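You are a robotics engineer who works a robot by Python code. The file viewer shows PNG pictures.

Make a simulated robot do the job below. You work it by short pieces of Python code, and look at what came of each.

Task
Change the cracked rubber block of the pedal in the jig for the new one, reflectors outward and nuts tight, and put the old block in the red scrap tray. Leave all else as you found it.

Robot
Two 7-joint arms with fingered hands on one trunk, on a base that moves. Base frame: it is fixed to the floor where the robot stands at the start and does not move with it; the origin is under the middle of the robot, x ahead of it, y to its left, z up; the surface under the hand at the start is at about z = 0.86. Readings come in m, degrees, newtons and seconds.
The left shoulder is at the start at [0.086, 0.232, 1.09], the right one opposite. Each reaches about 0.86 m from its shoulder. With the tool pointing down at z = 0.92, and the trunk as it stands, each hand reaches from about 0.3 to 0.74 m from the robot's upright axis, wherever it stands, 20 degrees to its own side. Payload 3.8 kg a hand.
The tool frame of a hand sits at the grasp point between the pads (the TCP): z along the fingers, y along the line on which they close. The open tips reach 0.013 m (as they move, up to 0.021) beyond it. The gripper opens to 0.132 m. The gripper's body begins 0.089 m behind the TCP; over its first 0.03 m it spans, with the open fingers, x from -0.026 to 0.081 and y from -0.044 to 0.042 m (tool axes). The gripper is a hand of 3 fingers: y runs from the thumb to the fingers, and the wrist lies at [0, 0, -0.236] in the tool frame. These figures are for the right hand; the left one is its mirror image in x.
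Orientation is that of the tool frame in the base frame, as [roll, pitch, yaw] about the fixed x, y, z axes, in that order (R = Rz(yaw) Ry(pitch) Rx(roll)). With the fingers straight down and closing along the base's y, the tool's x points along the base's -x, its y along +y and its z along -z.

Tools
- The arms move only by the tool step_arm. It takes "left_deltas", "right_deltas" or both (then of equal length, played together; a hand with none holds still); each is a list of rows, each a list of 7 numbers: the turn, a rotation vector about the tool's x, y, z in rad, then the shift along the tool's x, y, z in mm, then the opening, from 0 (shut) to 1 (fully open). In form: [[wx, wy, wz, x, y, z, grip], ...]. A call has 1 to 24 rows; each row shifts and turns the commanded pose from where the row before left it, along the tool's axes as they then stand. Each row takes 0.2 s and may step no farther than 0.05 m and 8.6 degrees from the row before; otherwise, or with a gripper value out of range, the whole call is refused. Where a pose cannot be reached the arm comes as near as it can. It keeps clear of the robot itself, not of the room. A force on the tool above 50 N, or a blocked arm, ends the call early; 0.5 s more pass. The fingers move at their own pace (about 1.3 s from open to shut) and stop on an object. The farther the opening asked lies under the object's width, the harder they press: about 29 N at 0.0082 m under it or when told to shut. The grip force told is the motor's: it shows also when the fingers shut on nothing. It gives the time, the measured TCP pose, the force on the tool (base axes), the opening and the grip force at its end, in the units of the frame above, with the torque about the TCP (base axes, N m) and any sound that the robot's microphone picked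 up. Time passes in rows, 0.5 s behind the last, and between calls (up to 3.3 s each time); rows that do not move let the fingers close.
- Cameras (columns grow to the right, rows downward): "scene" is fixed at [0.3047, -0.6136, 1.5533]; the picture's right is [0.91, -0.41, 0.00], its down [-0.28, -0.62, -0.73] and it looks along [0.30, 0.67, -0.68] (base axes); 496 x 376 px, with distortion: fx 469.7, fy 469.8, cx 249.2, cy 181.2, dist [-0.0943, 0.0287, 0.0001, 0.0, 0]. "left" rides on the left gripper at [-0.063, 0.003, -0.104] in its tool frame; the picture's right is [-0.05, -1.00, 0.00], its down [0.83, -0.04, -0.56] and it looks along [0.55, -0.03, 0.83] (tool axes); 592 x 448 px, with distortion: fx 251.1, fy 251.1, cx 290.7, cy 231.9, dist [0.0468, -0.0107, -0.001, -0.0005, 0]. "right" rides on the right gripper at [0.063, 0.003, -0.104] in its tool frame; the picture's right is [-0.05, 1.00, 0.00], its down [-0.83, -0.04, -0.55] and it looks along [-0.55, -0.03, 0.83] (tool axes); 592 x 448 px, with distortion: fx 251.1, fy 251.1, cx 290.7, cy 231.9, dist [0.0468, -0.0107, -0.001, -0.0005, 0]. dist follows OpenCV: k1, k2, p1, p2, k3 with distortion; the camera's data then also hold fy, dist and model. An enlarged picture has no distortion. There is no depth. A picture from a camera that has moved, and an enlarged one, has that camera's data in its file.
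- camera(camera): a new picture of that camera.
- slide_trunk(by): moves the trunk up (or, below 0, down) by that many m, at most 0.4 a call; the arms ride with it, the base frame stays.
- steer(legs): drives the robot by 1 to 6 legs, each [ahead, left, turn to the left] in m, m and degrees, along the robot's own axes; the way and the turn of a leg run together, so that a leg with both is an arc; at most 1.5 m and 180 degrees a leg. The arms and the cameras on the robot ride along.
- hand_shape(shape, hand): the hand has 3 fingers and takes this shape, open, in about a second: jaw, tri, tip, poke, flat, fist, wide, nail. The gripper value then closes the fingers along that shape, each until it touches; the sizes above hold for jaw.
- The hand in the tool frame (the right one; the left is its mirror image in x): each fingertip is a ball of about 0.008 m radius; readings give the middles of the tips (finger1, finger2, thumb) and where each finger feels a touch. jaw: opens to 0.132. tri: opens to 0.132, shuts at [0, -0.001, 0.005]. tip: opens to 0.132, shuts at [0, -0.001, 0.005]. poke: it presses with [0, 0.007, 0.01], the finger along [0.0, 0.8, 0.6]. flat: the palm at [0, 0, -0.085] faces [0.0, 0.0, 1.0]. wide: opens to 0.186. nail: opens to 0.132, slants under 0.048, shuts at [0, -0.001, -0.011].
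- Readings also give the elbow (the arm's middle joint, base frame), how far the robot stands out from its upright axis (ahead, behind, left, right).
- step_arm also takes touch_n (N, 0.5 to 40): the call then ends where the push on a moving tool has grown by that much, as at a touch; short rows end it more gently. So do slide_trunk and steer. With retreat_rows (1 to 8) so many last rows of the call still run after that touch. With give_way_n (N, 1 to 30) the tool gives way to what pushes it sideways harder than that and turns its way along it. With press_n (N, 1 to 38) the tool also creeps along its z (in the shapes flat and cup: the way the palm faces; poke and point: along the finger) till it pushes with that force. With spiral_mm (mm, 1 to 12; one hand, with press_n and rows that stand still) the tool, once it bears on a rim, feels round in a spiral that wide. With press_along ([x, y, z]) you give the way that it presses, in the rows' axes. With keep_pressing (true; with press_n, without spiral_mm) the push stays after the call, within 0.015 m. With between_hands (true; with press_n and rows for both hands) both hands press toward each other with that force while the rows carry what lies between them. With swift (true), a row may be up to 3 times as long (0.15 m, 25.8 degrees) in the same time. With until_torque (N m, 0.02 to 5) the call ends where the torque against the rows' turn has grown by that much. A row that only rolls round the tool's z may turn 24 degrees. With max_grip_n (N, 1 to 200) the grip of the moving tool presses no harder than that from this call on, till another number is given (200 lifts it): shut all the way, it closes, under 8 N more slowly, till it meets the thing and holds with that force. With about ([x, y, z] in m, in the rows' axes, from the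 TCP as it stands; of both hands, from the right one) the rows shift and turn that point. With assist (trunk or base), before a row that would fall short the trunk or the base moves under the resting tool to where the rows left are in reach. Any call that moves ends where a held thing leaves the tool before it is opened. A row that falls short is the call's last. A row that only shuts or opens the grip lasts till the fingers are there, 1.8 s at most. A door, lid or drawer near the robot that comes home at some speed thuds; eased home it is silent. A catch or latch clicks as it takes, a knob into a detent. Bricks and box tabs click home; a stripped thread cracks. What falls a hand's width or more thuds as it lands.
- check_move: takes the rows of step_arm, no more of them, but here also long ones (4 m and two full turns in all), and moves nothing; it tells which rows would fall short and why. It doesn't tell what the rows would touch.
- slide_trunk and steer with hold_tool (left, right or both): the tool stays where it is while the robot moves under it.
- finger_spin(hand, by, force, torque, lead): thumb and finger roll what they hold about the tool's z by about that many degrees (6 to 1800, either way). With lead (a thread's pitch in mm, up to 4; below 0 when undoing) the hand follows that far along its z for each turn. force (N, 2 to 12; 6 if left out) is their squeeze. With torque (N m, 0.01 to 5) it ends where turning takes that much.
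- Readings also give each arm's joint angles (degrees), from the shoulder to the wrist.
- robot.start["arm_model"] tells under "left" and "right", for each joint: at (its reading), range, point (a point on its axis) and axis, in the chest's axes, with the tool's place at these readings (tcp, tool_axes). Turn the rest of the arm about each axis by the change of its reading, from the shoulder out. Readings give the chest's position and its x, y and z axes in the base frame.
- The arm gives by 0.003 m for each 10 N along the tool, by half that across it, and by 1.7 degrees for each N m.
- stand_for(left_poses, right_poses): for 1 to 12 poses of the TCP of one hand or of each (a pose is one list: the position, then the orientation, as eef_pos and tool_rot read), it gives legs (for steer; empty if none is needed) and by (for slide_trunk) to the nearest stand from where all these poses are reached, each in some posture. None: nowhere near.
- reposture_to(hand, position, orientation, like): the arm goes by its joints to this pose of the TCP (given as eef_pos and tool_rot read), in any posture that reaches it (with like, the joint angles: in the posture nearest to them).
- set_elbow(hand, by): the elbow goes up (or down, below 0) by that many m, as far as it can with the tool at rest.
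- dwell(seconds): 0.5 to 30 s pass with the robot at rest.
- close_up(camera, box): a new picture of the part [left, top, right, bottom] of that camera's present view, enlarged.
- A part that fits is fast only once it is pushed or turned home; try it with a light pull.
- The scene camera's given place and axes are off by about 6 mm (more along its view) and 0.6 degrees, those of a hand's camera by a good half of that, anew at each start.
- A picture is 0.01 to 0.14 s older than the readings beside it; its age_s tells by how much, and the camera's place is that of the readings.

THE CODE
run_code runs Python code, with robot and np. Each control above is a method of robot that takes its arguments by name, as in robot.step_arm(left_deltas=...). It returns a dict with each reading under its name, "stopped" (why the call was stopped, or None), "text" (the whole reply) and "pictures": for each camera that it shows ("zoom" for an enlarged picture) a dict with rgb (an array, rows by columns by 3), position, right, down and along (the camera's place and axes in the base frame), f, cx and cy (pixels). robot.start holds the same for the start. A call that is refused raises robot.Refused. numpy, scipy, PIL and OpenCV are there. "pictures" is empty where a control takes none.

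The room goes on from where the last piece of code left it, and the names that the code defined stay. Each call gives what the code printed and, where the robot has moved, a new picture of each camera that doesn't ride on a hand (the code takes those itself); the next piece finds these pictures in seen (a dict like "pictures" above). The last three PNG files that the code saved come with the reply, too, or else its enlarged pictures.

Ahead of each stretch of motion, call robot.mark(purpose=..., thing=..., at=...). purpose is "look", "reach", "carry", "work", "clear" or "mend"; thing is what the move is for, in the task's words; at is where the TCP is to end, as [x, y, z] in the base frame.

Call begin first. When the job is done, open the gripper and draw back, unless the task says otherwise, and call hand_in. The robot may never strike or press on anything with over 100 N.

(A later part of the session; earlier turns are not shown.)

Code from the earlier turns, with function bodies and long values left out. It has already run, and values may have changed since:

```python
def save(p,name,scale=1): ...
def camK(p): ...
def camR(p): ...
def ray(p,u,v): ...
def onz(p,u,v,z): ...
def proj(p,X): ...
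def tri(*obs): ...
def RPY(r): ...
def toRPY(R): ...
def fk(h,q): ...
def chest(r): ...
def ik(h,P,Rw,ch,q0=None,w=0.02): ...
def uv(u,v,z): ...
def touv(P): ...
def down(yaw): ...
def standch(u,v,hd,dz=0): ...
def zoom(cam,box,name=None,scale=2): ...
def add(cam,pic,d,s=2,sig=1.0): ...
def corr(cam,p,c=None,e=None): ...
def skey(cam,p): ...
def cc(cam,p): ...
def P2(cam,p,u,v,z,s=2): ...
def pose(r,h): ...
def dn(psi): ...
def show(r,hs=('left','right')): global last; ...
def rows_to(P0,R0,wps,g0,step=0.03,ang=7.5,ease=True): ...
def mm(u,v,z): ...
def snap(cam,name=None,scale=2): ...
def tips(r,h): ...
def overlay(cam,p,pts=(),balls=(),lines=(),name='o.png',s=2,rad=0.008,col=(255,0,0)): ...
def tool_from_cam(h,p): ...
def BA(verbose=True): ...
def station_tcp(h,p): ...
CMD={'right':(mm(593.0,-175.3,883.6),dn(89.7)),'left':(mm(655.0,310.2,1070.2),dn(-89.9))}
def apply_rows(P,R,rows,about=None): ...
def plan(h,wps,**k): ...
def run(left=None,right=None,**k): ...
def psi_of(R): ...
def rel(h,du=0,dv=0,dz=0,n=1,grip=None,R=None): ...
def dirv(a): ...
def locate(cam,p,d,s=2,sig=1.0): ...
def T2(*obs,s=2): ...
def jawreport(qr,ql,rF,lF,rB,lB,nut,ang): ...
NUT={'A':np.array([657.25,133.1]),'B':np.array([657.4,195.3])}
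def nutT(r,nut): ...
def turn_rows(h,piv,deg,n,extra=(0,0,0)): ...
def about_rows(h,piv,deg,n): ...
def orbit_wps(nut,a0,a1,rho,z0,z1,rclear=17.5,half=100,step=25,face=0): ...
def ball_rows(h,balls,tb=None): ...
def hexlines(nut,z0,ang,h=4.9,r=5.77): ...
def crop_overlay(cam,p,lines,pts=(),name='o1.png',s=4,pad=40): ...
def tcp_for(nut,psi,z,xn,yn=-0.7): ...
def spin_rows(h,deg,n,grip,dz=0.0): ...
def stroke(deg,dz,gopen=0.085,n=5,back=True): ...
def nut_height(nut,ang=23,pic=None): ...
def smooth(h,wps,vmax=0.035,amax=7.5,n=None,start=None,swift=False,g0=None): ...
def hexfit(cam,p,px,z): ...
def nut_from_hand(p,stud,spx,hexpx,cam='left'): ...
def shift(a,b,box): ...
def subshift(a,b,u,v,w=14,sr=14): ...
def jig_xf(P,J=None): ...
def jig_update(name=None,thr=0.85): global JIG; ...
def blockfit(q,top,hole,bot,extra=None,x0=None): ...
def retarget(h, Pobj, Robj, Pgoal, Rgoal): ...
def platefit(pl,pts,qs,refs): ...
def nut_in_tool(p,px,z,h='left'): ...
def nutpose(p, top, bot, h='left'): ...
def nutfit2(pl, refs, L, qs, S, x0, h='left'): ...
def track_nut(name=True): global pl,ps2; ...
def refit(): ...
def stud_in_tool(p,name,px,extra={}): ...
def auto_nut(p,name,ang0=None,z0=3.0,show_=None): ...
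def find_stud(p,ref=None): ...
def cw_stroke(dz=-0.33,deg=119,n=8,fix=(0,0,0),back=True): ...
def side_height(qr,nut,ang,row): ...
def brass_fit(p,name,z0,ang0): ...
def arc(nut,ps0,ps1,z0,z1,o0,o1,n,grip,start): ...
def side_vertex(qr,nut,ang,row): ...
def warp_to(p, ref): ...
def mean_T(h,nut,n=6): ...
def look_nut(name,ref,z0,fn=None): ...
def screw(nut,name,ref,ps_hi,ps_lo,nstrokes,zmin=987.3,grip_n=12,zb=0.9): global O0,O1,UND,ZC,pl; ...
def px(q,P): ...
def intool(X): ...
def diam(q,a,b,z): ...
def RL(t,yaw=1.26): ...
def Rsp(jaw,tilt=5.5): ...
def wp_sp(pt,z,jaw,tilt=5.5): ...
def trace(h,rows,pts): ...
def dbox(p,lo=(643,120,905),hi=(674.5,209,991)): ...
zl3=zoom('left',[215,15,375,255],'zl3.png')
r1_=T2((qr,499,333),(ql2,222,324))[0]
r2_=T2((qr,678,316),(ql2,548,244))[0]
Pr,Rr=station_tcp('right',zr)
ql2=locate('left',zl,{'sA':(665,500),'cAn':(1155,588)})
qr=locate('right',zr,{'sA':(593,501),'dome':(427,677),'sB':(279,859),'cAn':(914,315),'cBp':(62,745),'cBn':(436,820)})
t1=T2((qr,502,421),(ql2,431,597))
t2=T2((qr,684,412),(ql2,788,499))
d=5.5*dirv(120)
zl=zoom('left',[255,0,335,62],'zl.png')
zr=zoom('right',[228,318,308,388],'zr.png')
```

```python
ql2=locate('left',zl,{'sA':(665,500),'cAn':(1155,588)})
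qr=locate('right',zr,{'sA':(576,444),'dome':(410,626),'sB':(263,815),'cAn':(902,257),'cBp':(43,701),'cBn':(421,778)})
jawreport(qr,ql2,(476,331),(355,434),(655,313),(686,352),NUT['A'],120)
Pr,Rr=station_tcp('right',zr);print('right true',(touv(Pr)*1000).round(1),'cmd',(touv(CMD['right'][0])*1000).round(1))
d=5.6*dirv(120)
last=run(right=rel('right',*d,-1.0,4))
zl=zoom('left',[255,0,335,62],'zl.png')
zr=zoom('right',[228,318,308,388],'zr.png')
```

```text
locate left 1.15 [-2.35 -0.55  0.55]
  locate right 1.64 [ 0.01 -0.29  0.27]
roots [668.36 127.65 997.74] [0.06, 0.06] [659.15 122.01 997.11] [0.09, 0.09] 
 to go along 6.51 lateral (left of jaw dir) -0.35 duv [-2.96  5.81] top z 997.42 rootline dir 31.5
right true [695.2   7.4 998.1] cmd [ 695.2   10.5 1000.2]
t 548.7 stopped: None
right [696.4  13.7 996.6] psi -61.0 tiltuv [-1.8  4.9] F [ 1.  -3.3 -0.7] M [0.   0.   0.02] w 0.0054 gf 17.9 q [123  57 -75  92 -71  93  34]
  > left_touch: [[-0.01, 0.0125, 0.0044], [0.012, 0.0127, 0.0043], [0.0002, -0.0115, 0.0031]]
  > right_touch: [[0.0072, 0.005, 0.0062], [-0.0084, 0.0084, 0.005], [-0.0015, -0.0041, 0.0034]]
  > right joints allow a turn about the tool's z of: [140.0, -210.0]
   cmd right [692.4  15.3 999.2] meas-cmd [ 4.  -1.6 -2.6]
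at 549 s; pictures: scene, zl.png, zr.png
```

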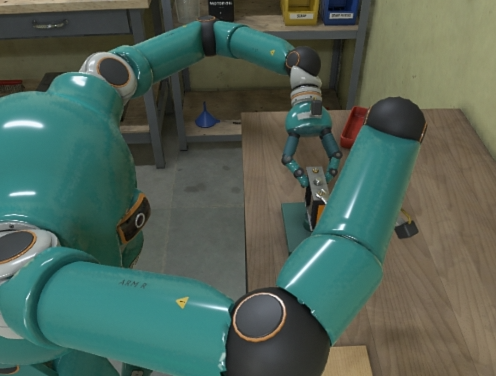

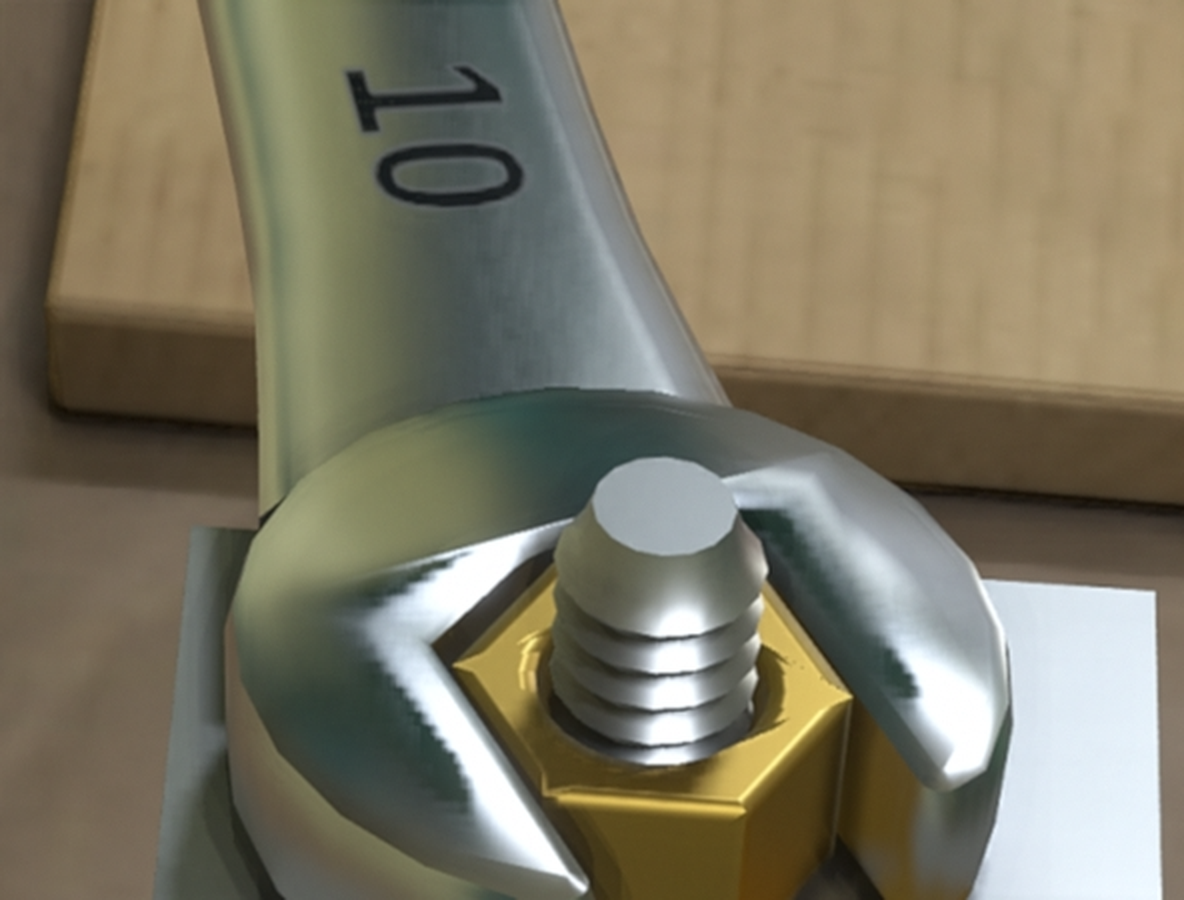

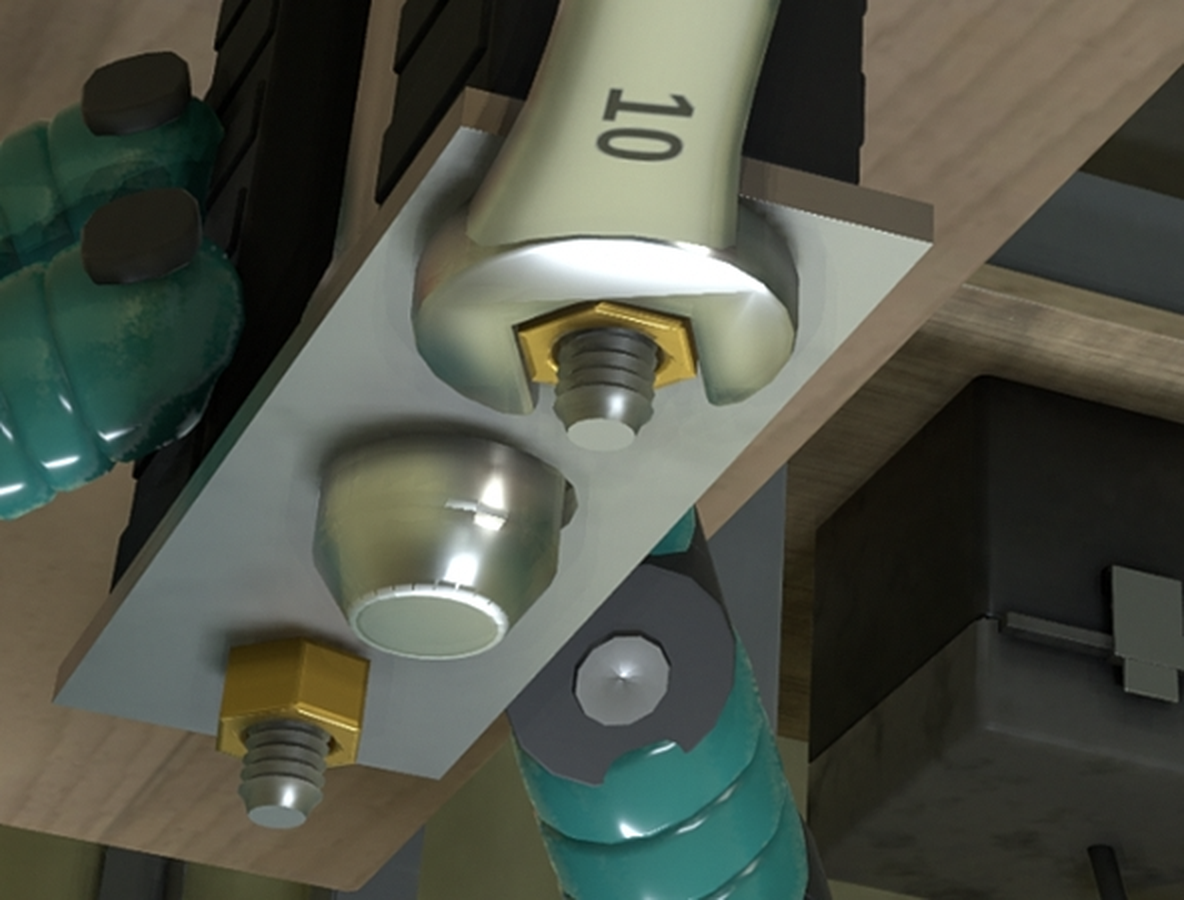

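```python
qr=locate('right',zr,{'sA':(601,434),'dome':(430,622),'sB':(276,816),'cAn':(932,243),'cBp':(52,701),'cBn':(438,778)})
Pr,Rr=station_tcp('right',zr);print('right true',(touv(Pr)*1000).round(1),'cmd',(touv(CMD['right'][0])*1000).round(1))
pN=Rr.T@(mm(*NUT['A'],994)-Pr);print('nut in tool',(pN*1000).round(1))
print([k for k in last if 'mean' in k])
PIV=touv(CMD['right'][0]+CMD['right'][1]@pN)[:2]*1000;print('piv',PIV.round(1))
LOG=[]
def Tread(r,nut):
    P,R=pose(r,'right');F=np.array(r.get('right_mean force',r.get('right_mean_force',r['right_ft_force'])));M=np.array(r['right_moment'])
    arm=P-mm(*nut,touv(P)[2]*1000);e=arm/np.linalg.norm(arm)
    return float(np.cross(arm,F)[2]),float(M[2]),float(F@e)
def tstep(deg,n,nut,still=3,quiet=True):
    rows,ab=about_rows('right',PIV,deg,n);rows+=[[0]*6+[0.0]]*still
    r=robot.step_arm(right_deltas=rows,about=ab)
    CMD['right']=apply_rows(*CMD['right'],rows,ab)
    t,m,fr=Tread(r,nut);p=zoom('left',[255,10,335,72] if nut is NUT['A'] else [255,130,335,192])
    LOG.append((psi_of(CMD['right'][1]),t,m,fr,p))
    print('psi cmd %.1f meas %.1f  FxL %.3f Mz %.3f radial %.1f  leftF'%(psi_of(CMD['right'][1]),psi_of(pose(r,'right')[1]),t,m,fr),touv(np.array(r['left_ft_force'])).round(1),r['left_moment'],'gf',r['right_finger_force'],r['stopped'],[l for l in r['text'].split('\n') if 'sound' in l or 'heard' in l or 'mic' in l])
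    return r,t+m
last,T=tstep(-3,3,NUT['A'])
for i in range(7):
    if T>0.25 or last['stopped']: break
    last,T=tstep(-1,1,NUT['A'])
save(LOG[-1][-1],'zl.png',2);zr=zoom('right',[228,318,308,388],'zr.png')
```

```text
locate right 1.57 [-0.04 -0.41 -0.78]
right true [694.7  12.4 996.8] cmd [692.4  15.3 999.2]
nut in tool [-122.2  -27.    14.3]
[]
piv [656.5 136. ]
psi cmd -63.9 meas -64.1  FxL 0.054 Mz 0.040 radial 2.5  leftF [0.6 1.3 3. ] [-0.02, -0.01, 0.02] gf 18.0 None []
psi cmd -64.9 meas -65.0  FxL 0.051 Mz 0.010 radial 2.4  leftF [-0.2  1.5  3.4] [-0.02, -0.01, 0.0] gf 18.4 None []
psi cmd -65.9 meas -66.1  FxL 0.070 Mz -0.010 radial 2.2  leftF [0.8 1.4 2.9] [-0.02, -0.01, 0.0] gf 18.1 None []
psi cmd -66.9 meas -67.1  FxL 0.133 Mz -0.030 radial 2.5  leftF [0.6 1.1 1.9] [-0.01, -0.03, 0.01] gf 18.3 None []
psi cmd -67.9 meas -68.0  FxL 0.082 Mz 0.030 radial 2.1  leftF [0.6 2.4 2.8] [-0.02, 0.0, -0.01] gf 17.9 None []
psi cmd -68.9 meas -69.1  FxL -0.020 Mz 0.030 radial 3.9  leftF [0.1 1.8 2.5] [0.0, -0.03, 0.02] gf 18.5 None []
psi cmd -69.9 meas -70.1  FxL 0.041 Mz -0.010 radial 3.8  leftF [-0.6  2.9  3.9] [-0.01, 0.0, 0.02] gf 17.6 None []
psi cmd -70.9 meas -71.1  FxL 0.084 Mz -0.020 radial 4.0  leftF [-0.2  2.1  3.6] [0.0, -0.01, 0.01] gf 17.9 None []
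at 556 s; pictures: scene, zl.png, zr.png
```

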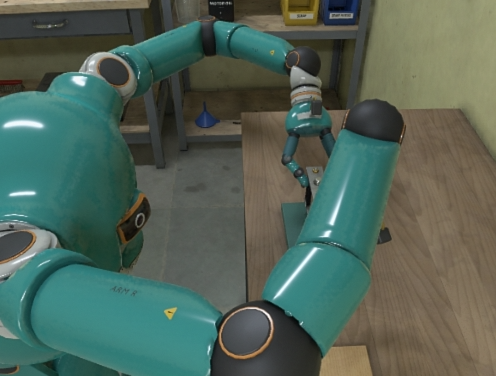

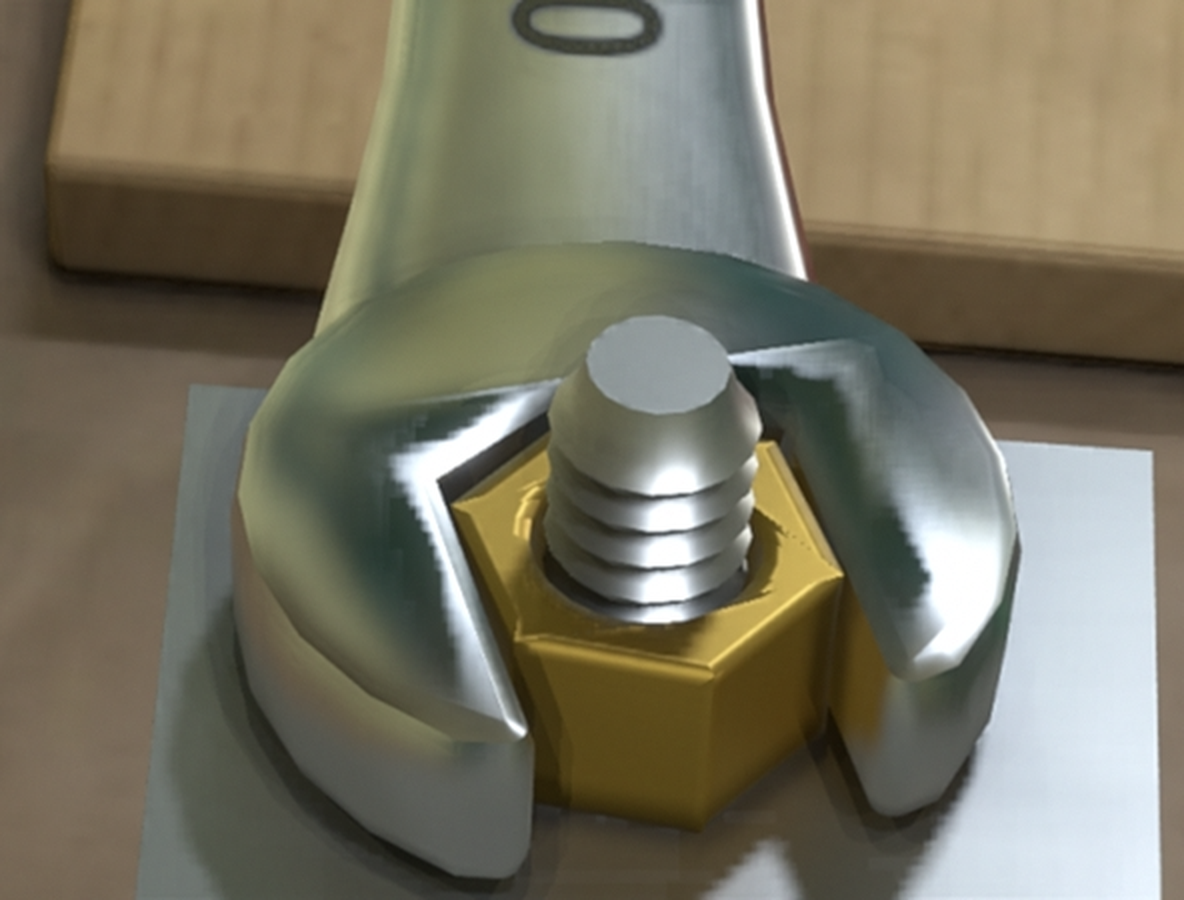

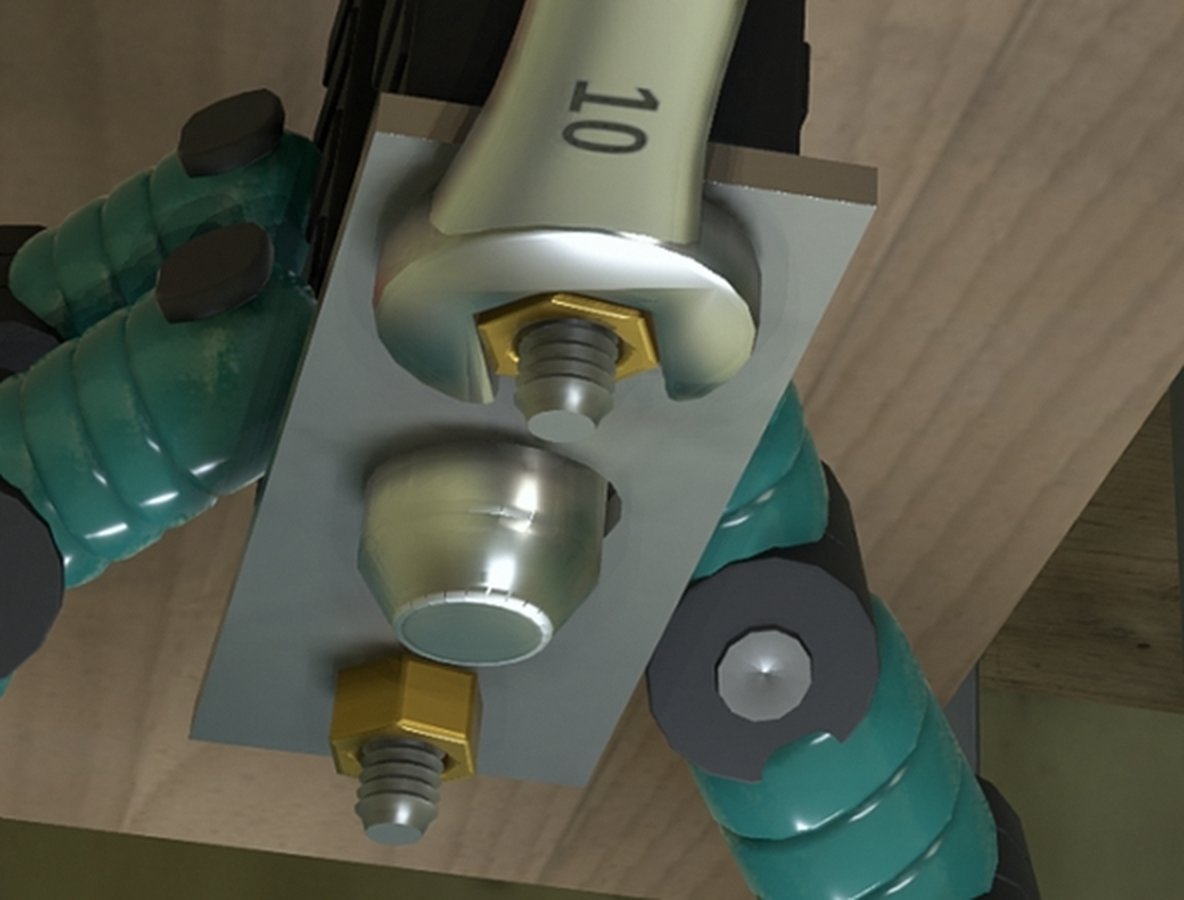

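```python
print([k for k in last.keys() if k not in('text',)])
def sweep(deg,n,nut,Tq=0.15,tn=2.2,back=0.0):
    global PIV
    rows,ab=about_rows('right',PIV,deg,n)
    if back:
        P,R=CMD['right'];e=P-mm(*PIV,touv(P)[2]*1000);e/=np.linalg.norm(e);rows[0][3:6]=[float(x) for x in R.T@e*back]
    P0,R0=CMD['right']
    r=robot.step_arm(right_deltas=rows,about=ab,until_torque=Tq,touch_n=tn)
    if r['stopped']: CMD['right']=pose(r,'right')
    else: CMD['right']=apply_rows(P0,R0,rows,ab)
    PIV=touv(CMD['right'][0]+CMD['right'][1]@np.array(ab))[:2]*1000
    t,m,fr=Tread(r,nut)
    print('t',r['t'],'psi cmd %.1f meas %.1f  FxL %.3f Mz %.3f radial %.1f  leftF'%(psi_of(CMD['right'][1]),psi_of(pose(r,'right')[1]),t,m,fr),touv(np.array(r['left_ft_force'])).round(1),r['left_moment'],'gf',r['right_finger_force'],r['stopped'],[l for l in r['text'].split('\n') if 'sound' in l or 'heard' in l or 'mic' in l])
    return r
last=sweep(-18,18,NUT['A'],back=0.4)
zl=zoom('left',[255,10,335,72],'zl.png');zr=zoom('right',[228,318,308,388],'zr.png')
```

```text
['stopped', 't', 'left_eef_pos', 'left_tool_rot', 'left_ft_force', 'left_mean force', 'left_moment', 'left_gripper_width', 'left_finger_force', 'left_shape', 'left_fingertips', 'left_touch', 'left_joint angles', 'left_elbow', 'right_eef_pos', 'right_tool_rot', 'right_ft_force', 'right_mean force', 'right_moment', 'right_gripper_width', 'right_finger_force', 'right_shape', 'right_fingertips', 'right_touch', 'right_joint angles', 'right_elbow', "right joints allow a turn about the tool's z of", 'trunk travel left (down, up)', 'robot x, y, heading', 'stands out', 'chest position', 'chest axes', 'pictures']
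t 560.3 psi cmd -88.9 meas -89.5  FxL 0.153 Mz -0.040 radial -1.7  leftF [ 0.  -0.9  3.7] [-0.03, 0.0, -0.01] gf 17.6 None []
at 560 s; pictures: scene, zl.png, zr.png
```

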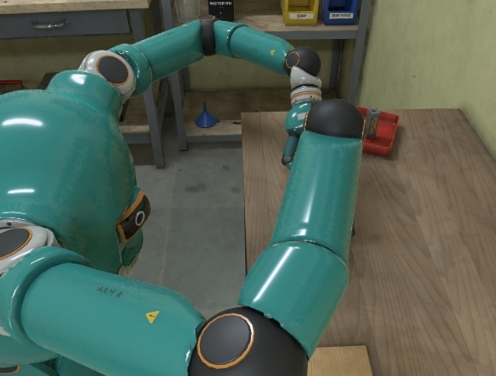

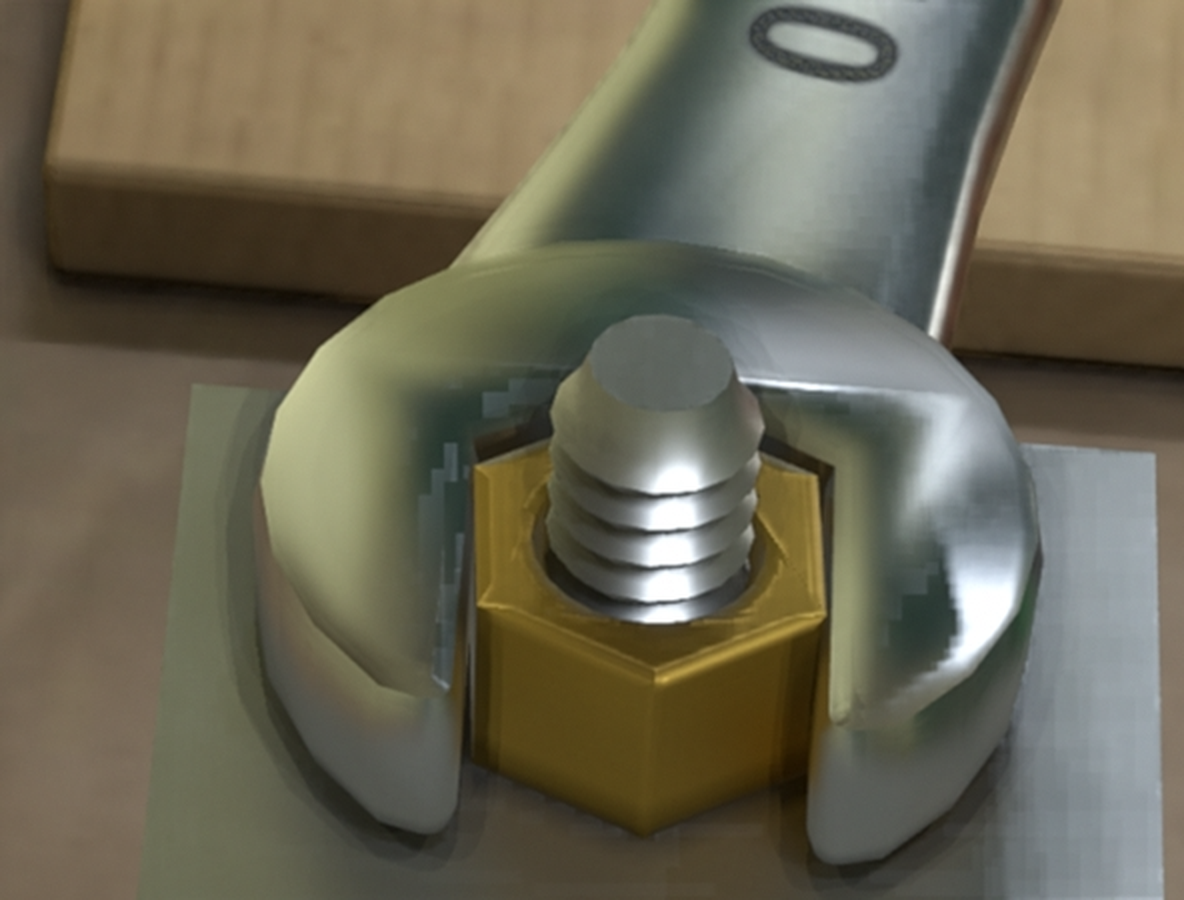

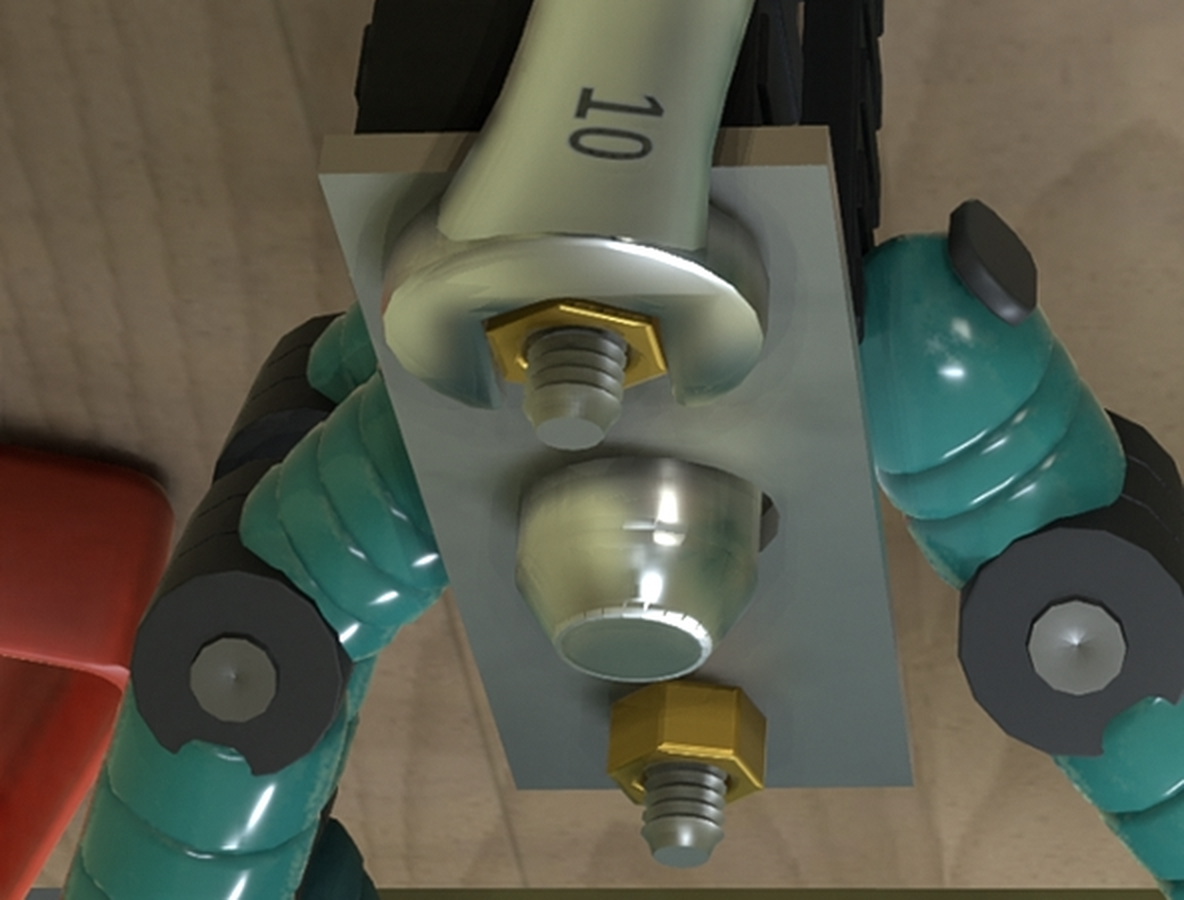

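```python
def Tmean(nut,sec=1.0):
    r=robot.dwell(seconds=sec);t,m,fr=Tread(r,nut);print('   mean: FxL %.3f Mz %.3f radial %.1f'%(t,m,fr),'left',touv(np.array(r['left_mean force'])).round(2) if 'left_mean force' in r else None,r['left_moment']);return r,t
r,t=Tmean(NUT['A'])
last=sweep(-22,22,NUT['A'],back=-0.4)
r,t=Tmean(NUT['A'])
zl=zoom('left',[255,10,335,72],'zl.png');zr=zoom('right',[228,318,308,388],'zr.png')
```

```text
mean: FxL 0.100 Mz -0.010 radial -1.7 left [-0.07  0.36  3.34] [0.0, -0.01, -0.02]
t 566.1 psi cmd -110.9 meas -111.3  FxL 0.115 Mz -0.010 radial -2.0  leftF [0.3 0.5 3.8] [-0.03, 0.0, 0.0] gf 18.1 None []
   mean: FxL 0.122 Mz -0.010 radial -2.4 left [-0.35  0.34  3.22] [0.03, -0.03, 0.0]
at 567 s; pictures: scene, zl.png, zr.png
```

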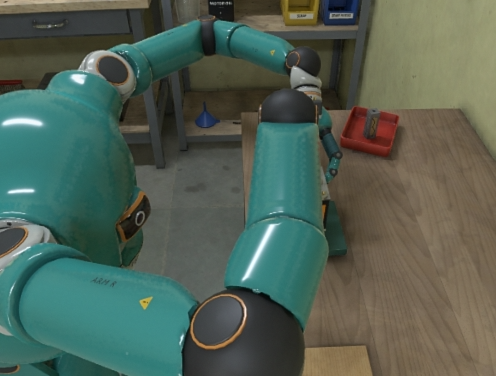

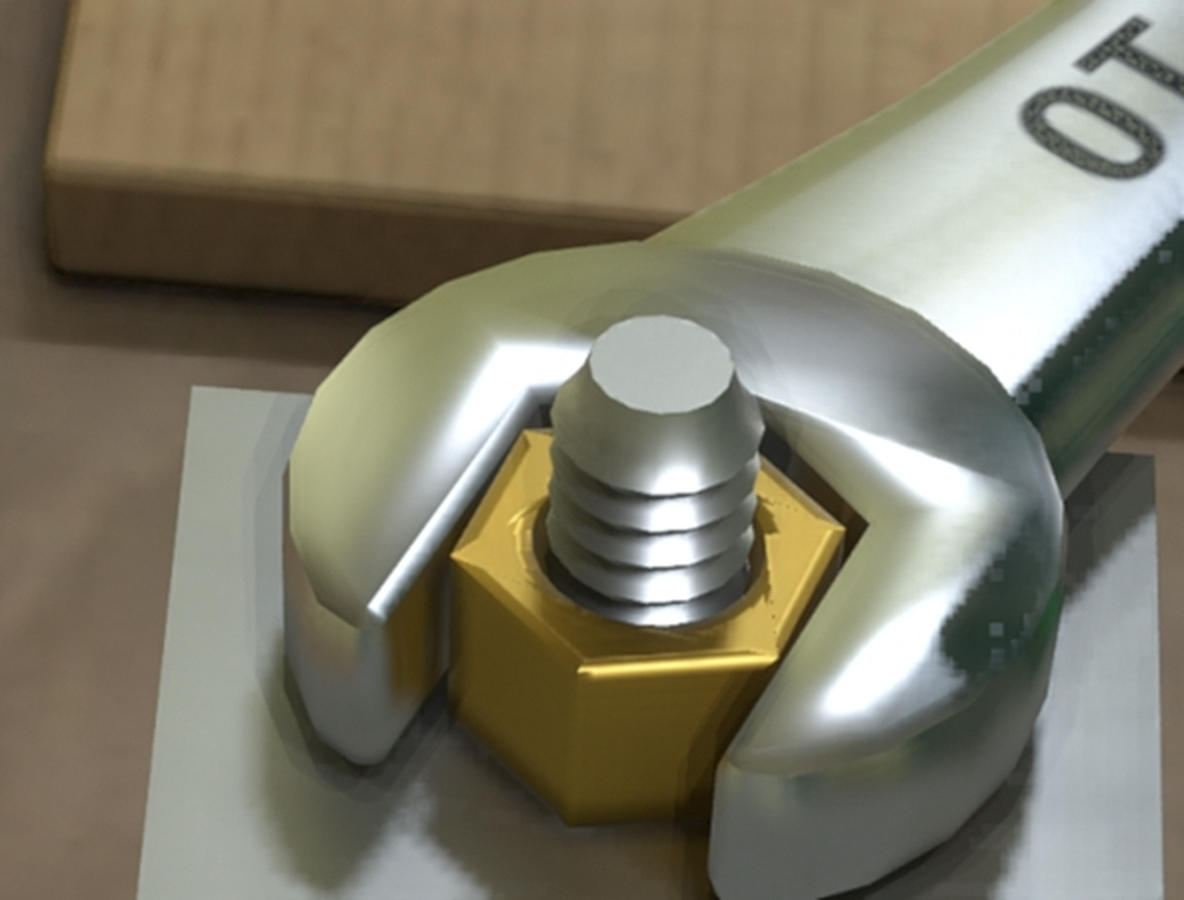

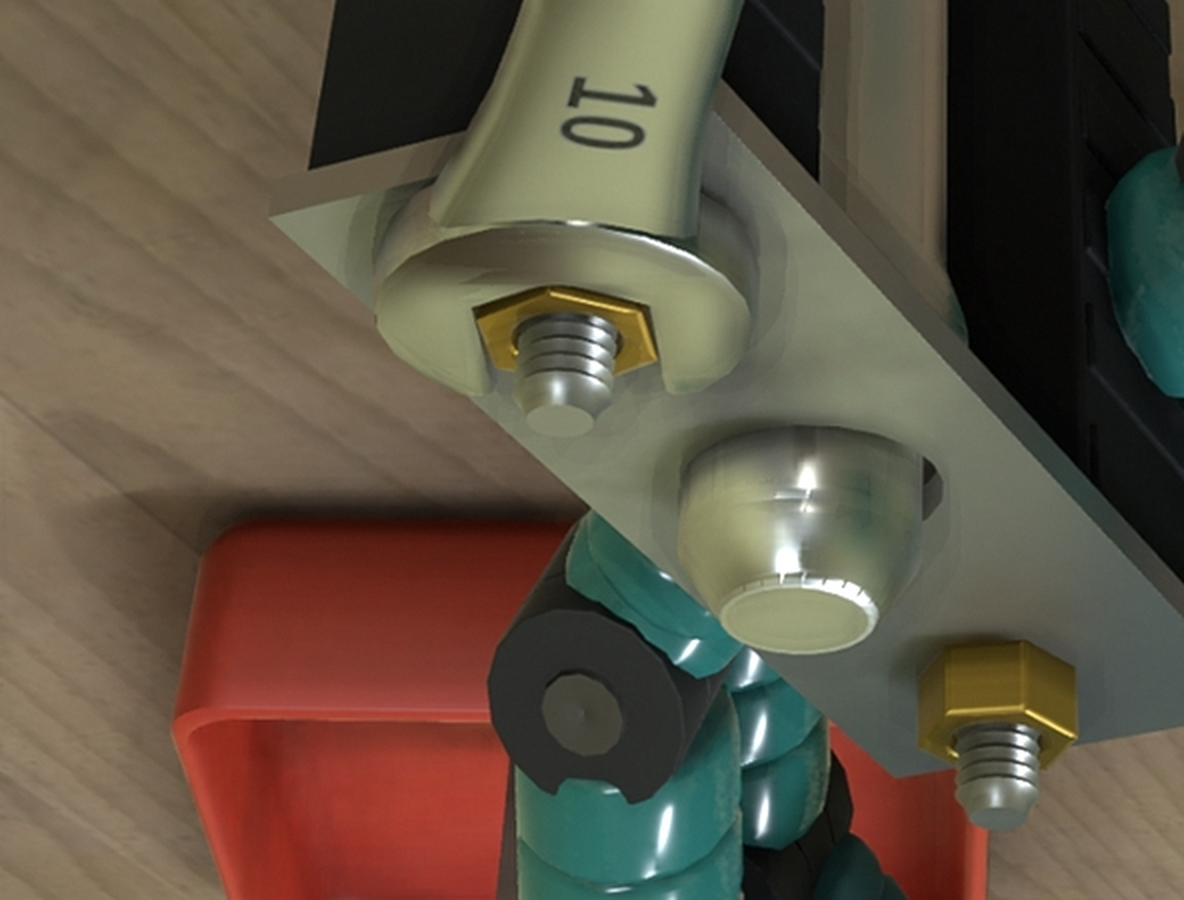

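```python
rows=turn_rows('right',PIV,-72,12)
print(robot.check_move(right_deltas=rows)['text'])
last=sweep(-24,20,NUT['A'],back=-0.5)
r,t=Tmean(NUT['A'])
zl=zoom('left',[255,10,335,72],'zl.png');zr=zoom('right',[228,318,308,388],'zr.png')
```

```text
every row is in reach
right fingertips at the last pose, as now bent (base frame): [[0.554, -0.039, 0.993], [0.577, -0.047, 0.994], [0.557, -0.061, 0.995]]
t 568.6 psi cmd -116.0 meas -116.0  FxL 0.294 Mz -0.050 radial -1.2  leftF [-0.1  0.3  1.3] [0.01, 0.04, -0.01] gf 18.0 stopped in row 5 (right hand): the force on the tool changed by as much as was asked; the commanded pose now lies on the row's line, as far along as the tool got []
   mean: FxL 0.091 Mz -0.020 radial -2.1 left [-0.09  0.05  1.34] [-0.04, -0.03, 0.01]
at 570 s; pictures: scene, zl.png, zr.png
```

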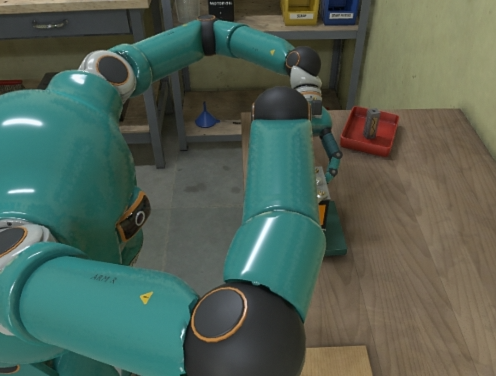

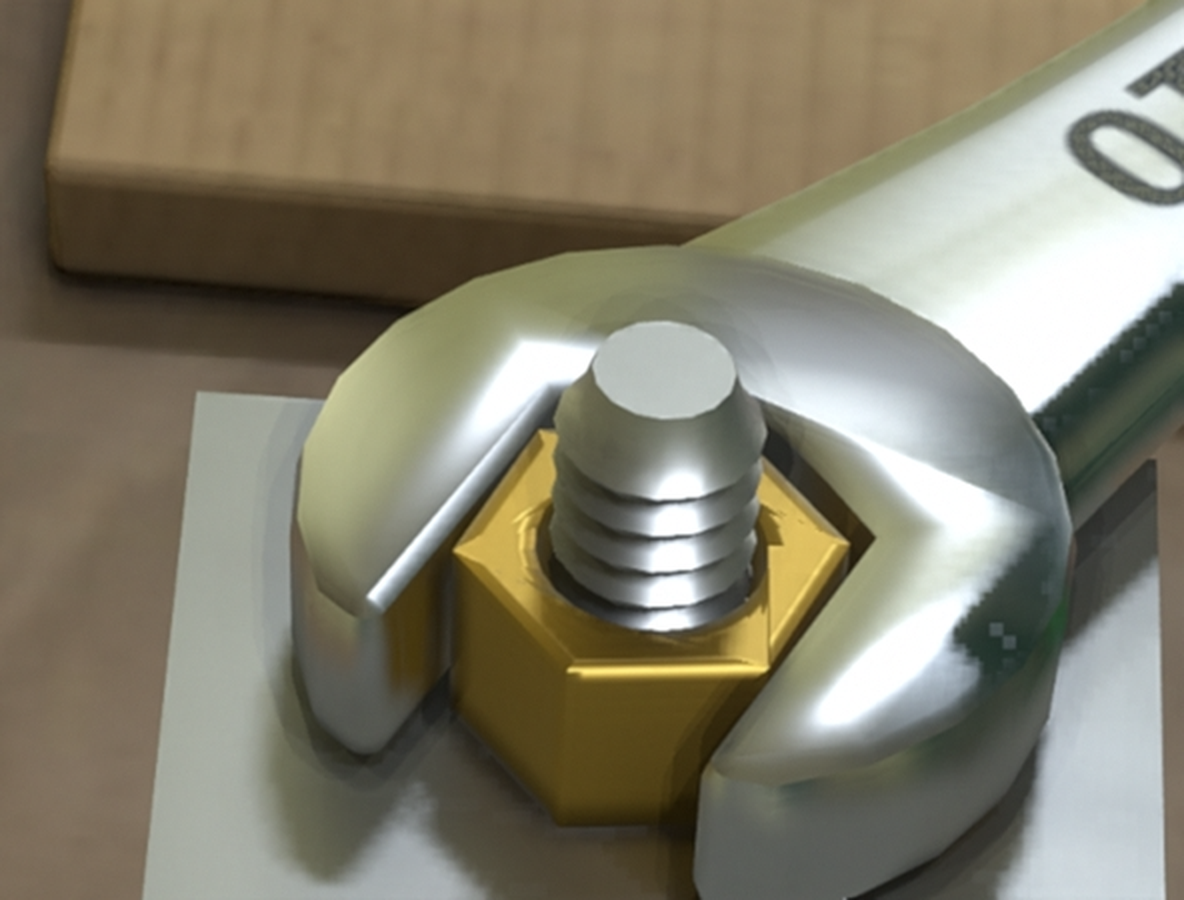

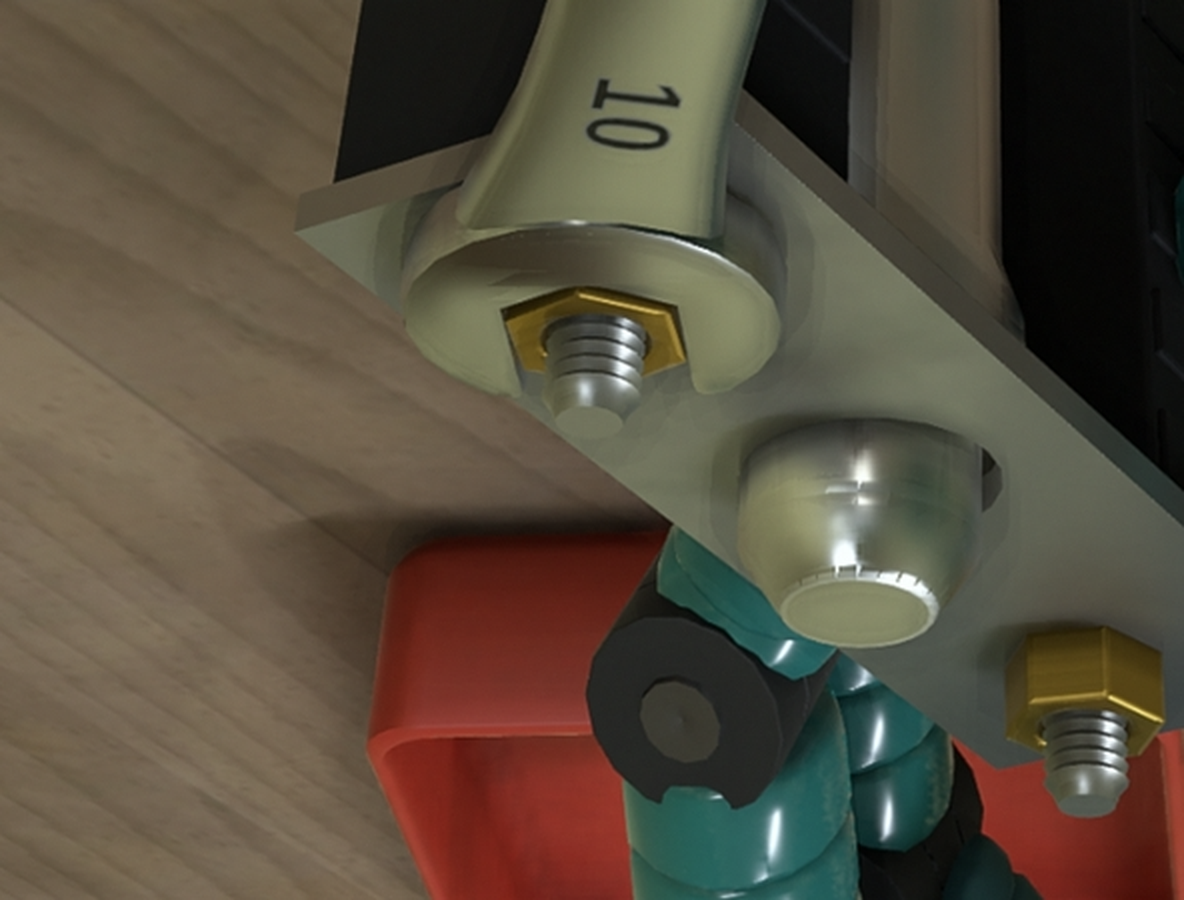

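```python
def nutang(p,a,b,z=.9952): return round(float(np.degrees(np.arctan2(*(P2('left',p,*a,z)-P2('left',p,*b,z))[1::-1]))),1)
print('angle now',nutang(zl,(455,551),(850,544)),'plate',nutang(zl,(197,391),(1156,459),.9906))
last=run(left=rel('left',0,-0.7,-2.2,2))
LOG=[]
for i in range(5):
    last,T=tstep(-0.6,1,NUT['A'],still=4)
    if T>0.33 or last['stopped']: break
save(LOG[-1][-1],'zl.png',2);zr=zoom('right',[228,318,308,388],'zr.png')
```

```text
angle now 8.1 plate 0.9
t 570.2 stopped: None
left [659.2 198.9 965.5] psi 91.3 tiltuv [  1.6 -46.4] F [-1.1  1.   4.4] M [0.   0.   0.01] w 0.0222 gf 18.0 q [  77   76  -44  112  -58   54 -134]
  > left_touch: [[-0.0107, 0.0112, 0.0042], [0.0117, 0.0127, 0.0048], [0.0, -0.0115, 0.0033]]
  > right_touch: [[0.0074, 0.0045, 0.0055], [-0.0076, 0.0082, 0.0047], [-0.0017, -0.0049, 0.0036]]
  > left joints allow a turn about the tool's z of: [40.0, -360.0]
   cmd left [657.  198.1 960. ] meas-cmd [2.2 0.8 5.5]
psi cmd -116.6 meas -116.5  FxL 0.102 Mz 0.030 radial -2.4  leftF [-2.2  1.2  5.4] [-0.02, -0.03, 0.02] gf 17.6 None []
psi cmd -117.2 meas -117.1  FxL 0.110 Mz 0.000 radial -0.9  leftF [-0.9  2.3  4.2] [-0.01, -0.04, 0.04] gf 18.0 None []
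psi cmd -117.8 meas -117.9  FxL 0.112 Mz -0.040 radial -3.0  leftF [-0.   1.3  4.3] [-0.01, 0.0, -0.01] gf 18.4 None []
psi cmd -118.4 meas -118.6  FxL 0.130 Mz -0.030 radial -0.1  leftF [0.3 2.  4.9] [0.01, -0.02, 0.02] gf 18.1 None []
psi cmd -119.0 meas -119.0  FxL 0.129 Mz -0.030 radial -1.4  leftF [-1.1  1.1  5.2] [-0.02, -0.02, 0.03] gf 18.1 None []
at 576 s; pictures: scene, zl.png, zr.png
```

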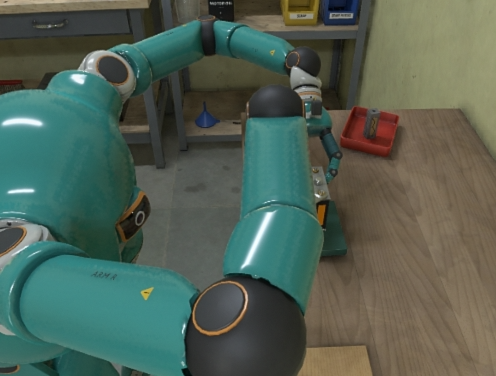

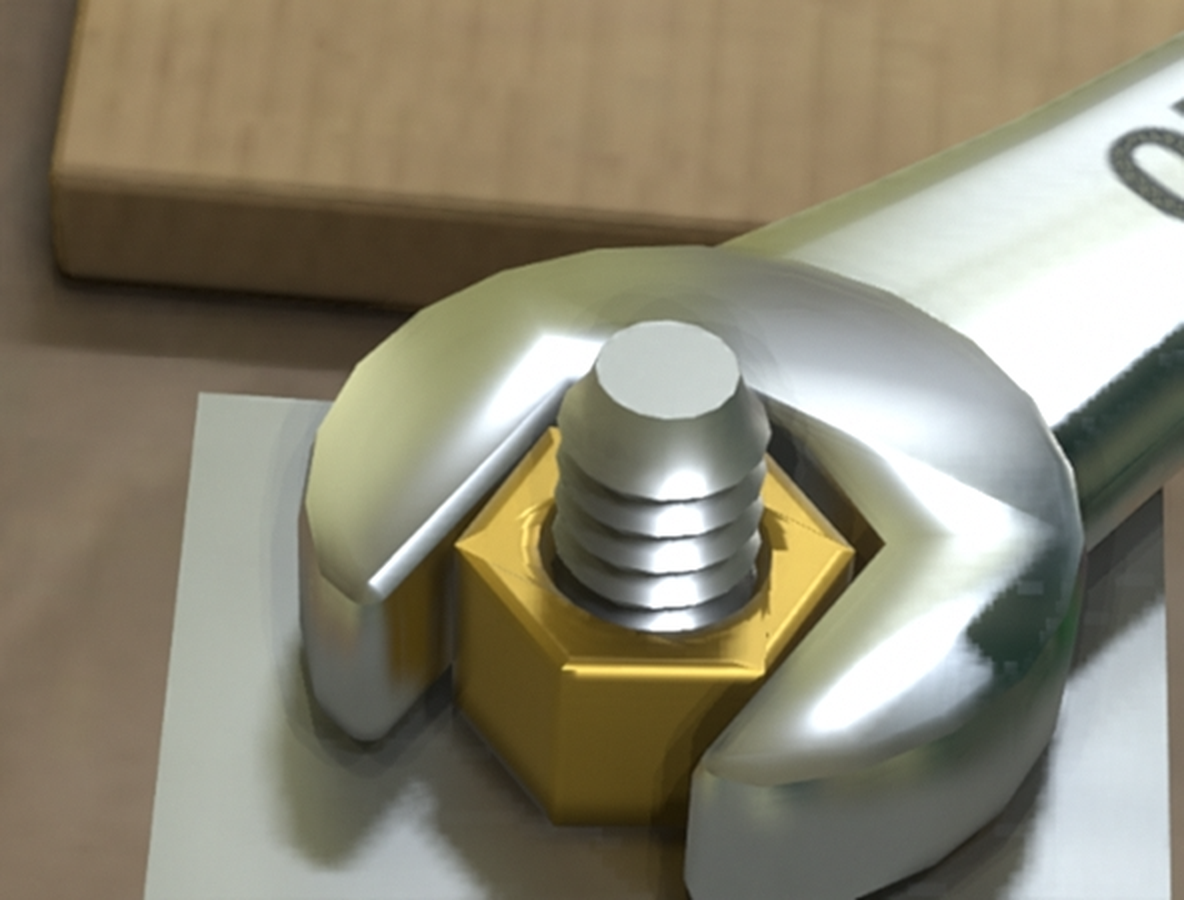

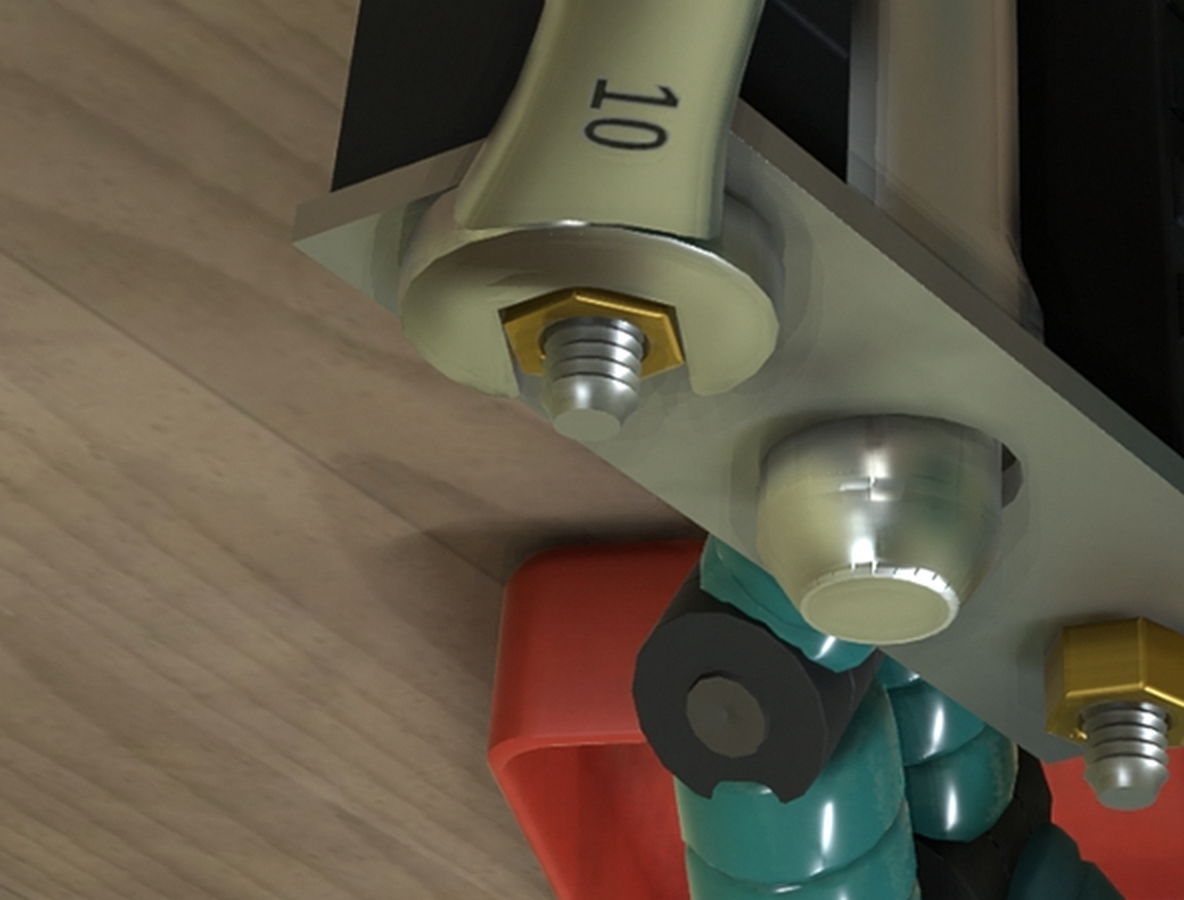

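```python
last=sweep(-24,22,NUT['A'],Tq=0.25,tn=3.5,back=-0.5)
r,t=Tmean(NUT['A'])
zl=zoom('left',[255,10,335,72],'zl.png');zr=zoom('right',[228,318,308,388],'zr.png')
```

```text
t 580.6 psi cmd -143.0 meas -143.3  FxL 0.144 Mz -0.060 radial 1.7  leftF [-0.4  1.2  4.8] [0.0, -0.04, -0.03] gf 17.4 None []
   mean: FxL 0.112 Mz -0.010 radial 1.8 left [-0.16  2.04  4.29] [0.01, -0.05, 0.01]
at 582 s; pictures: scene, zl.png, zr.png
```

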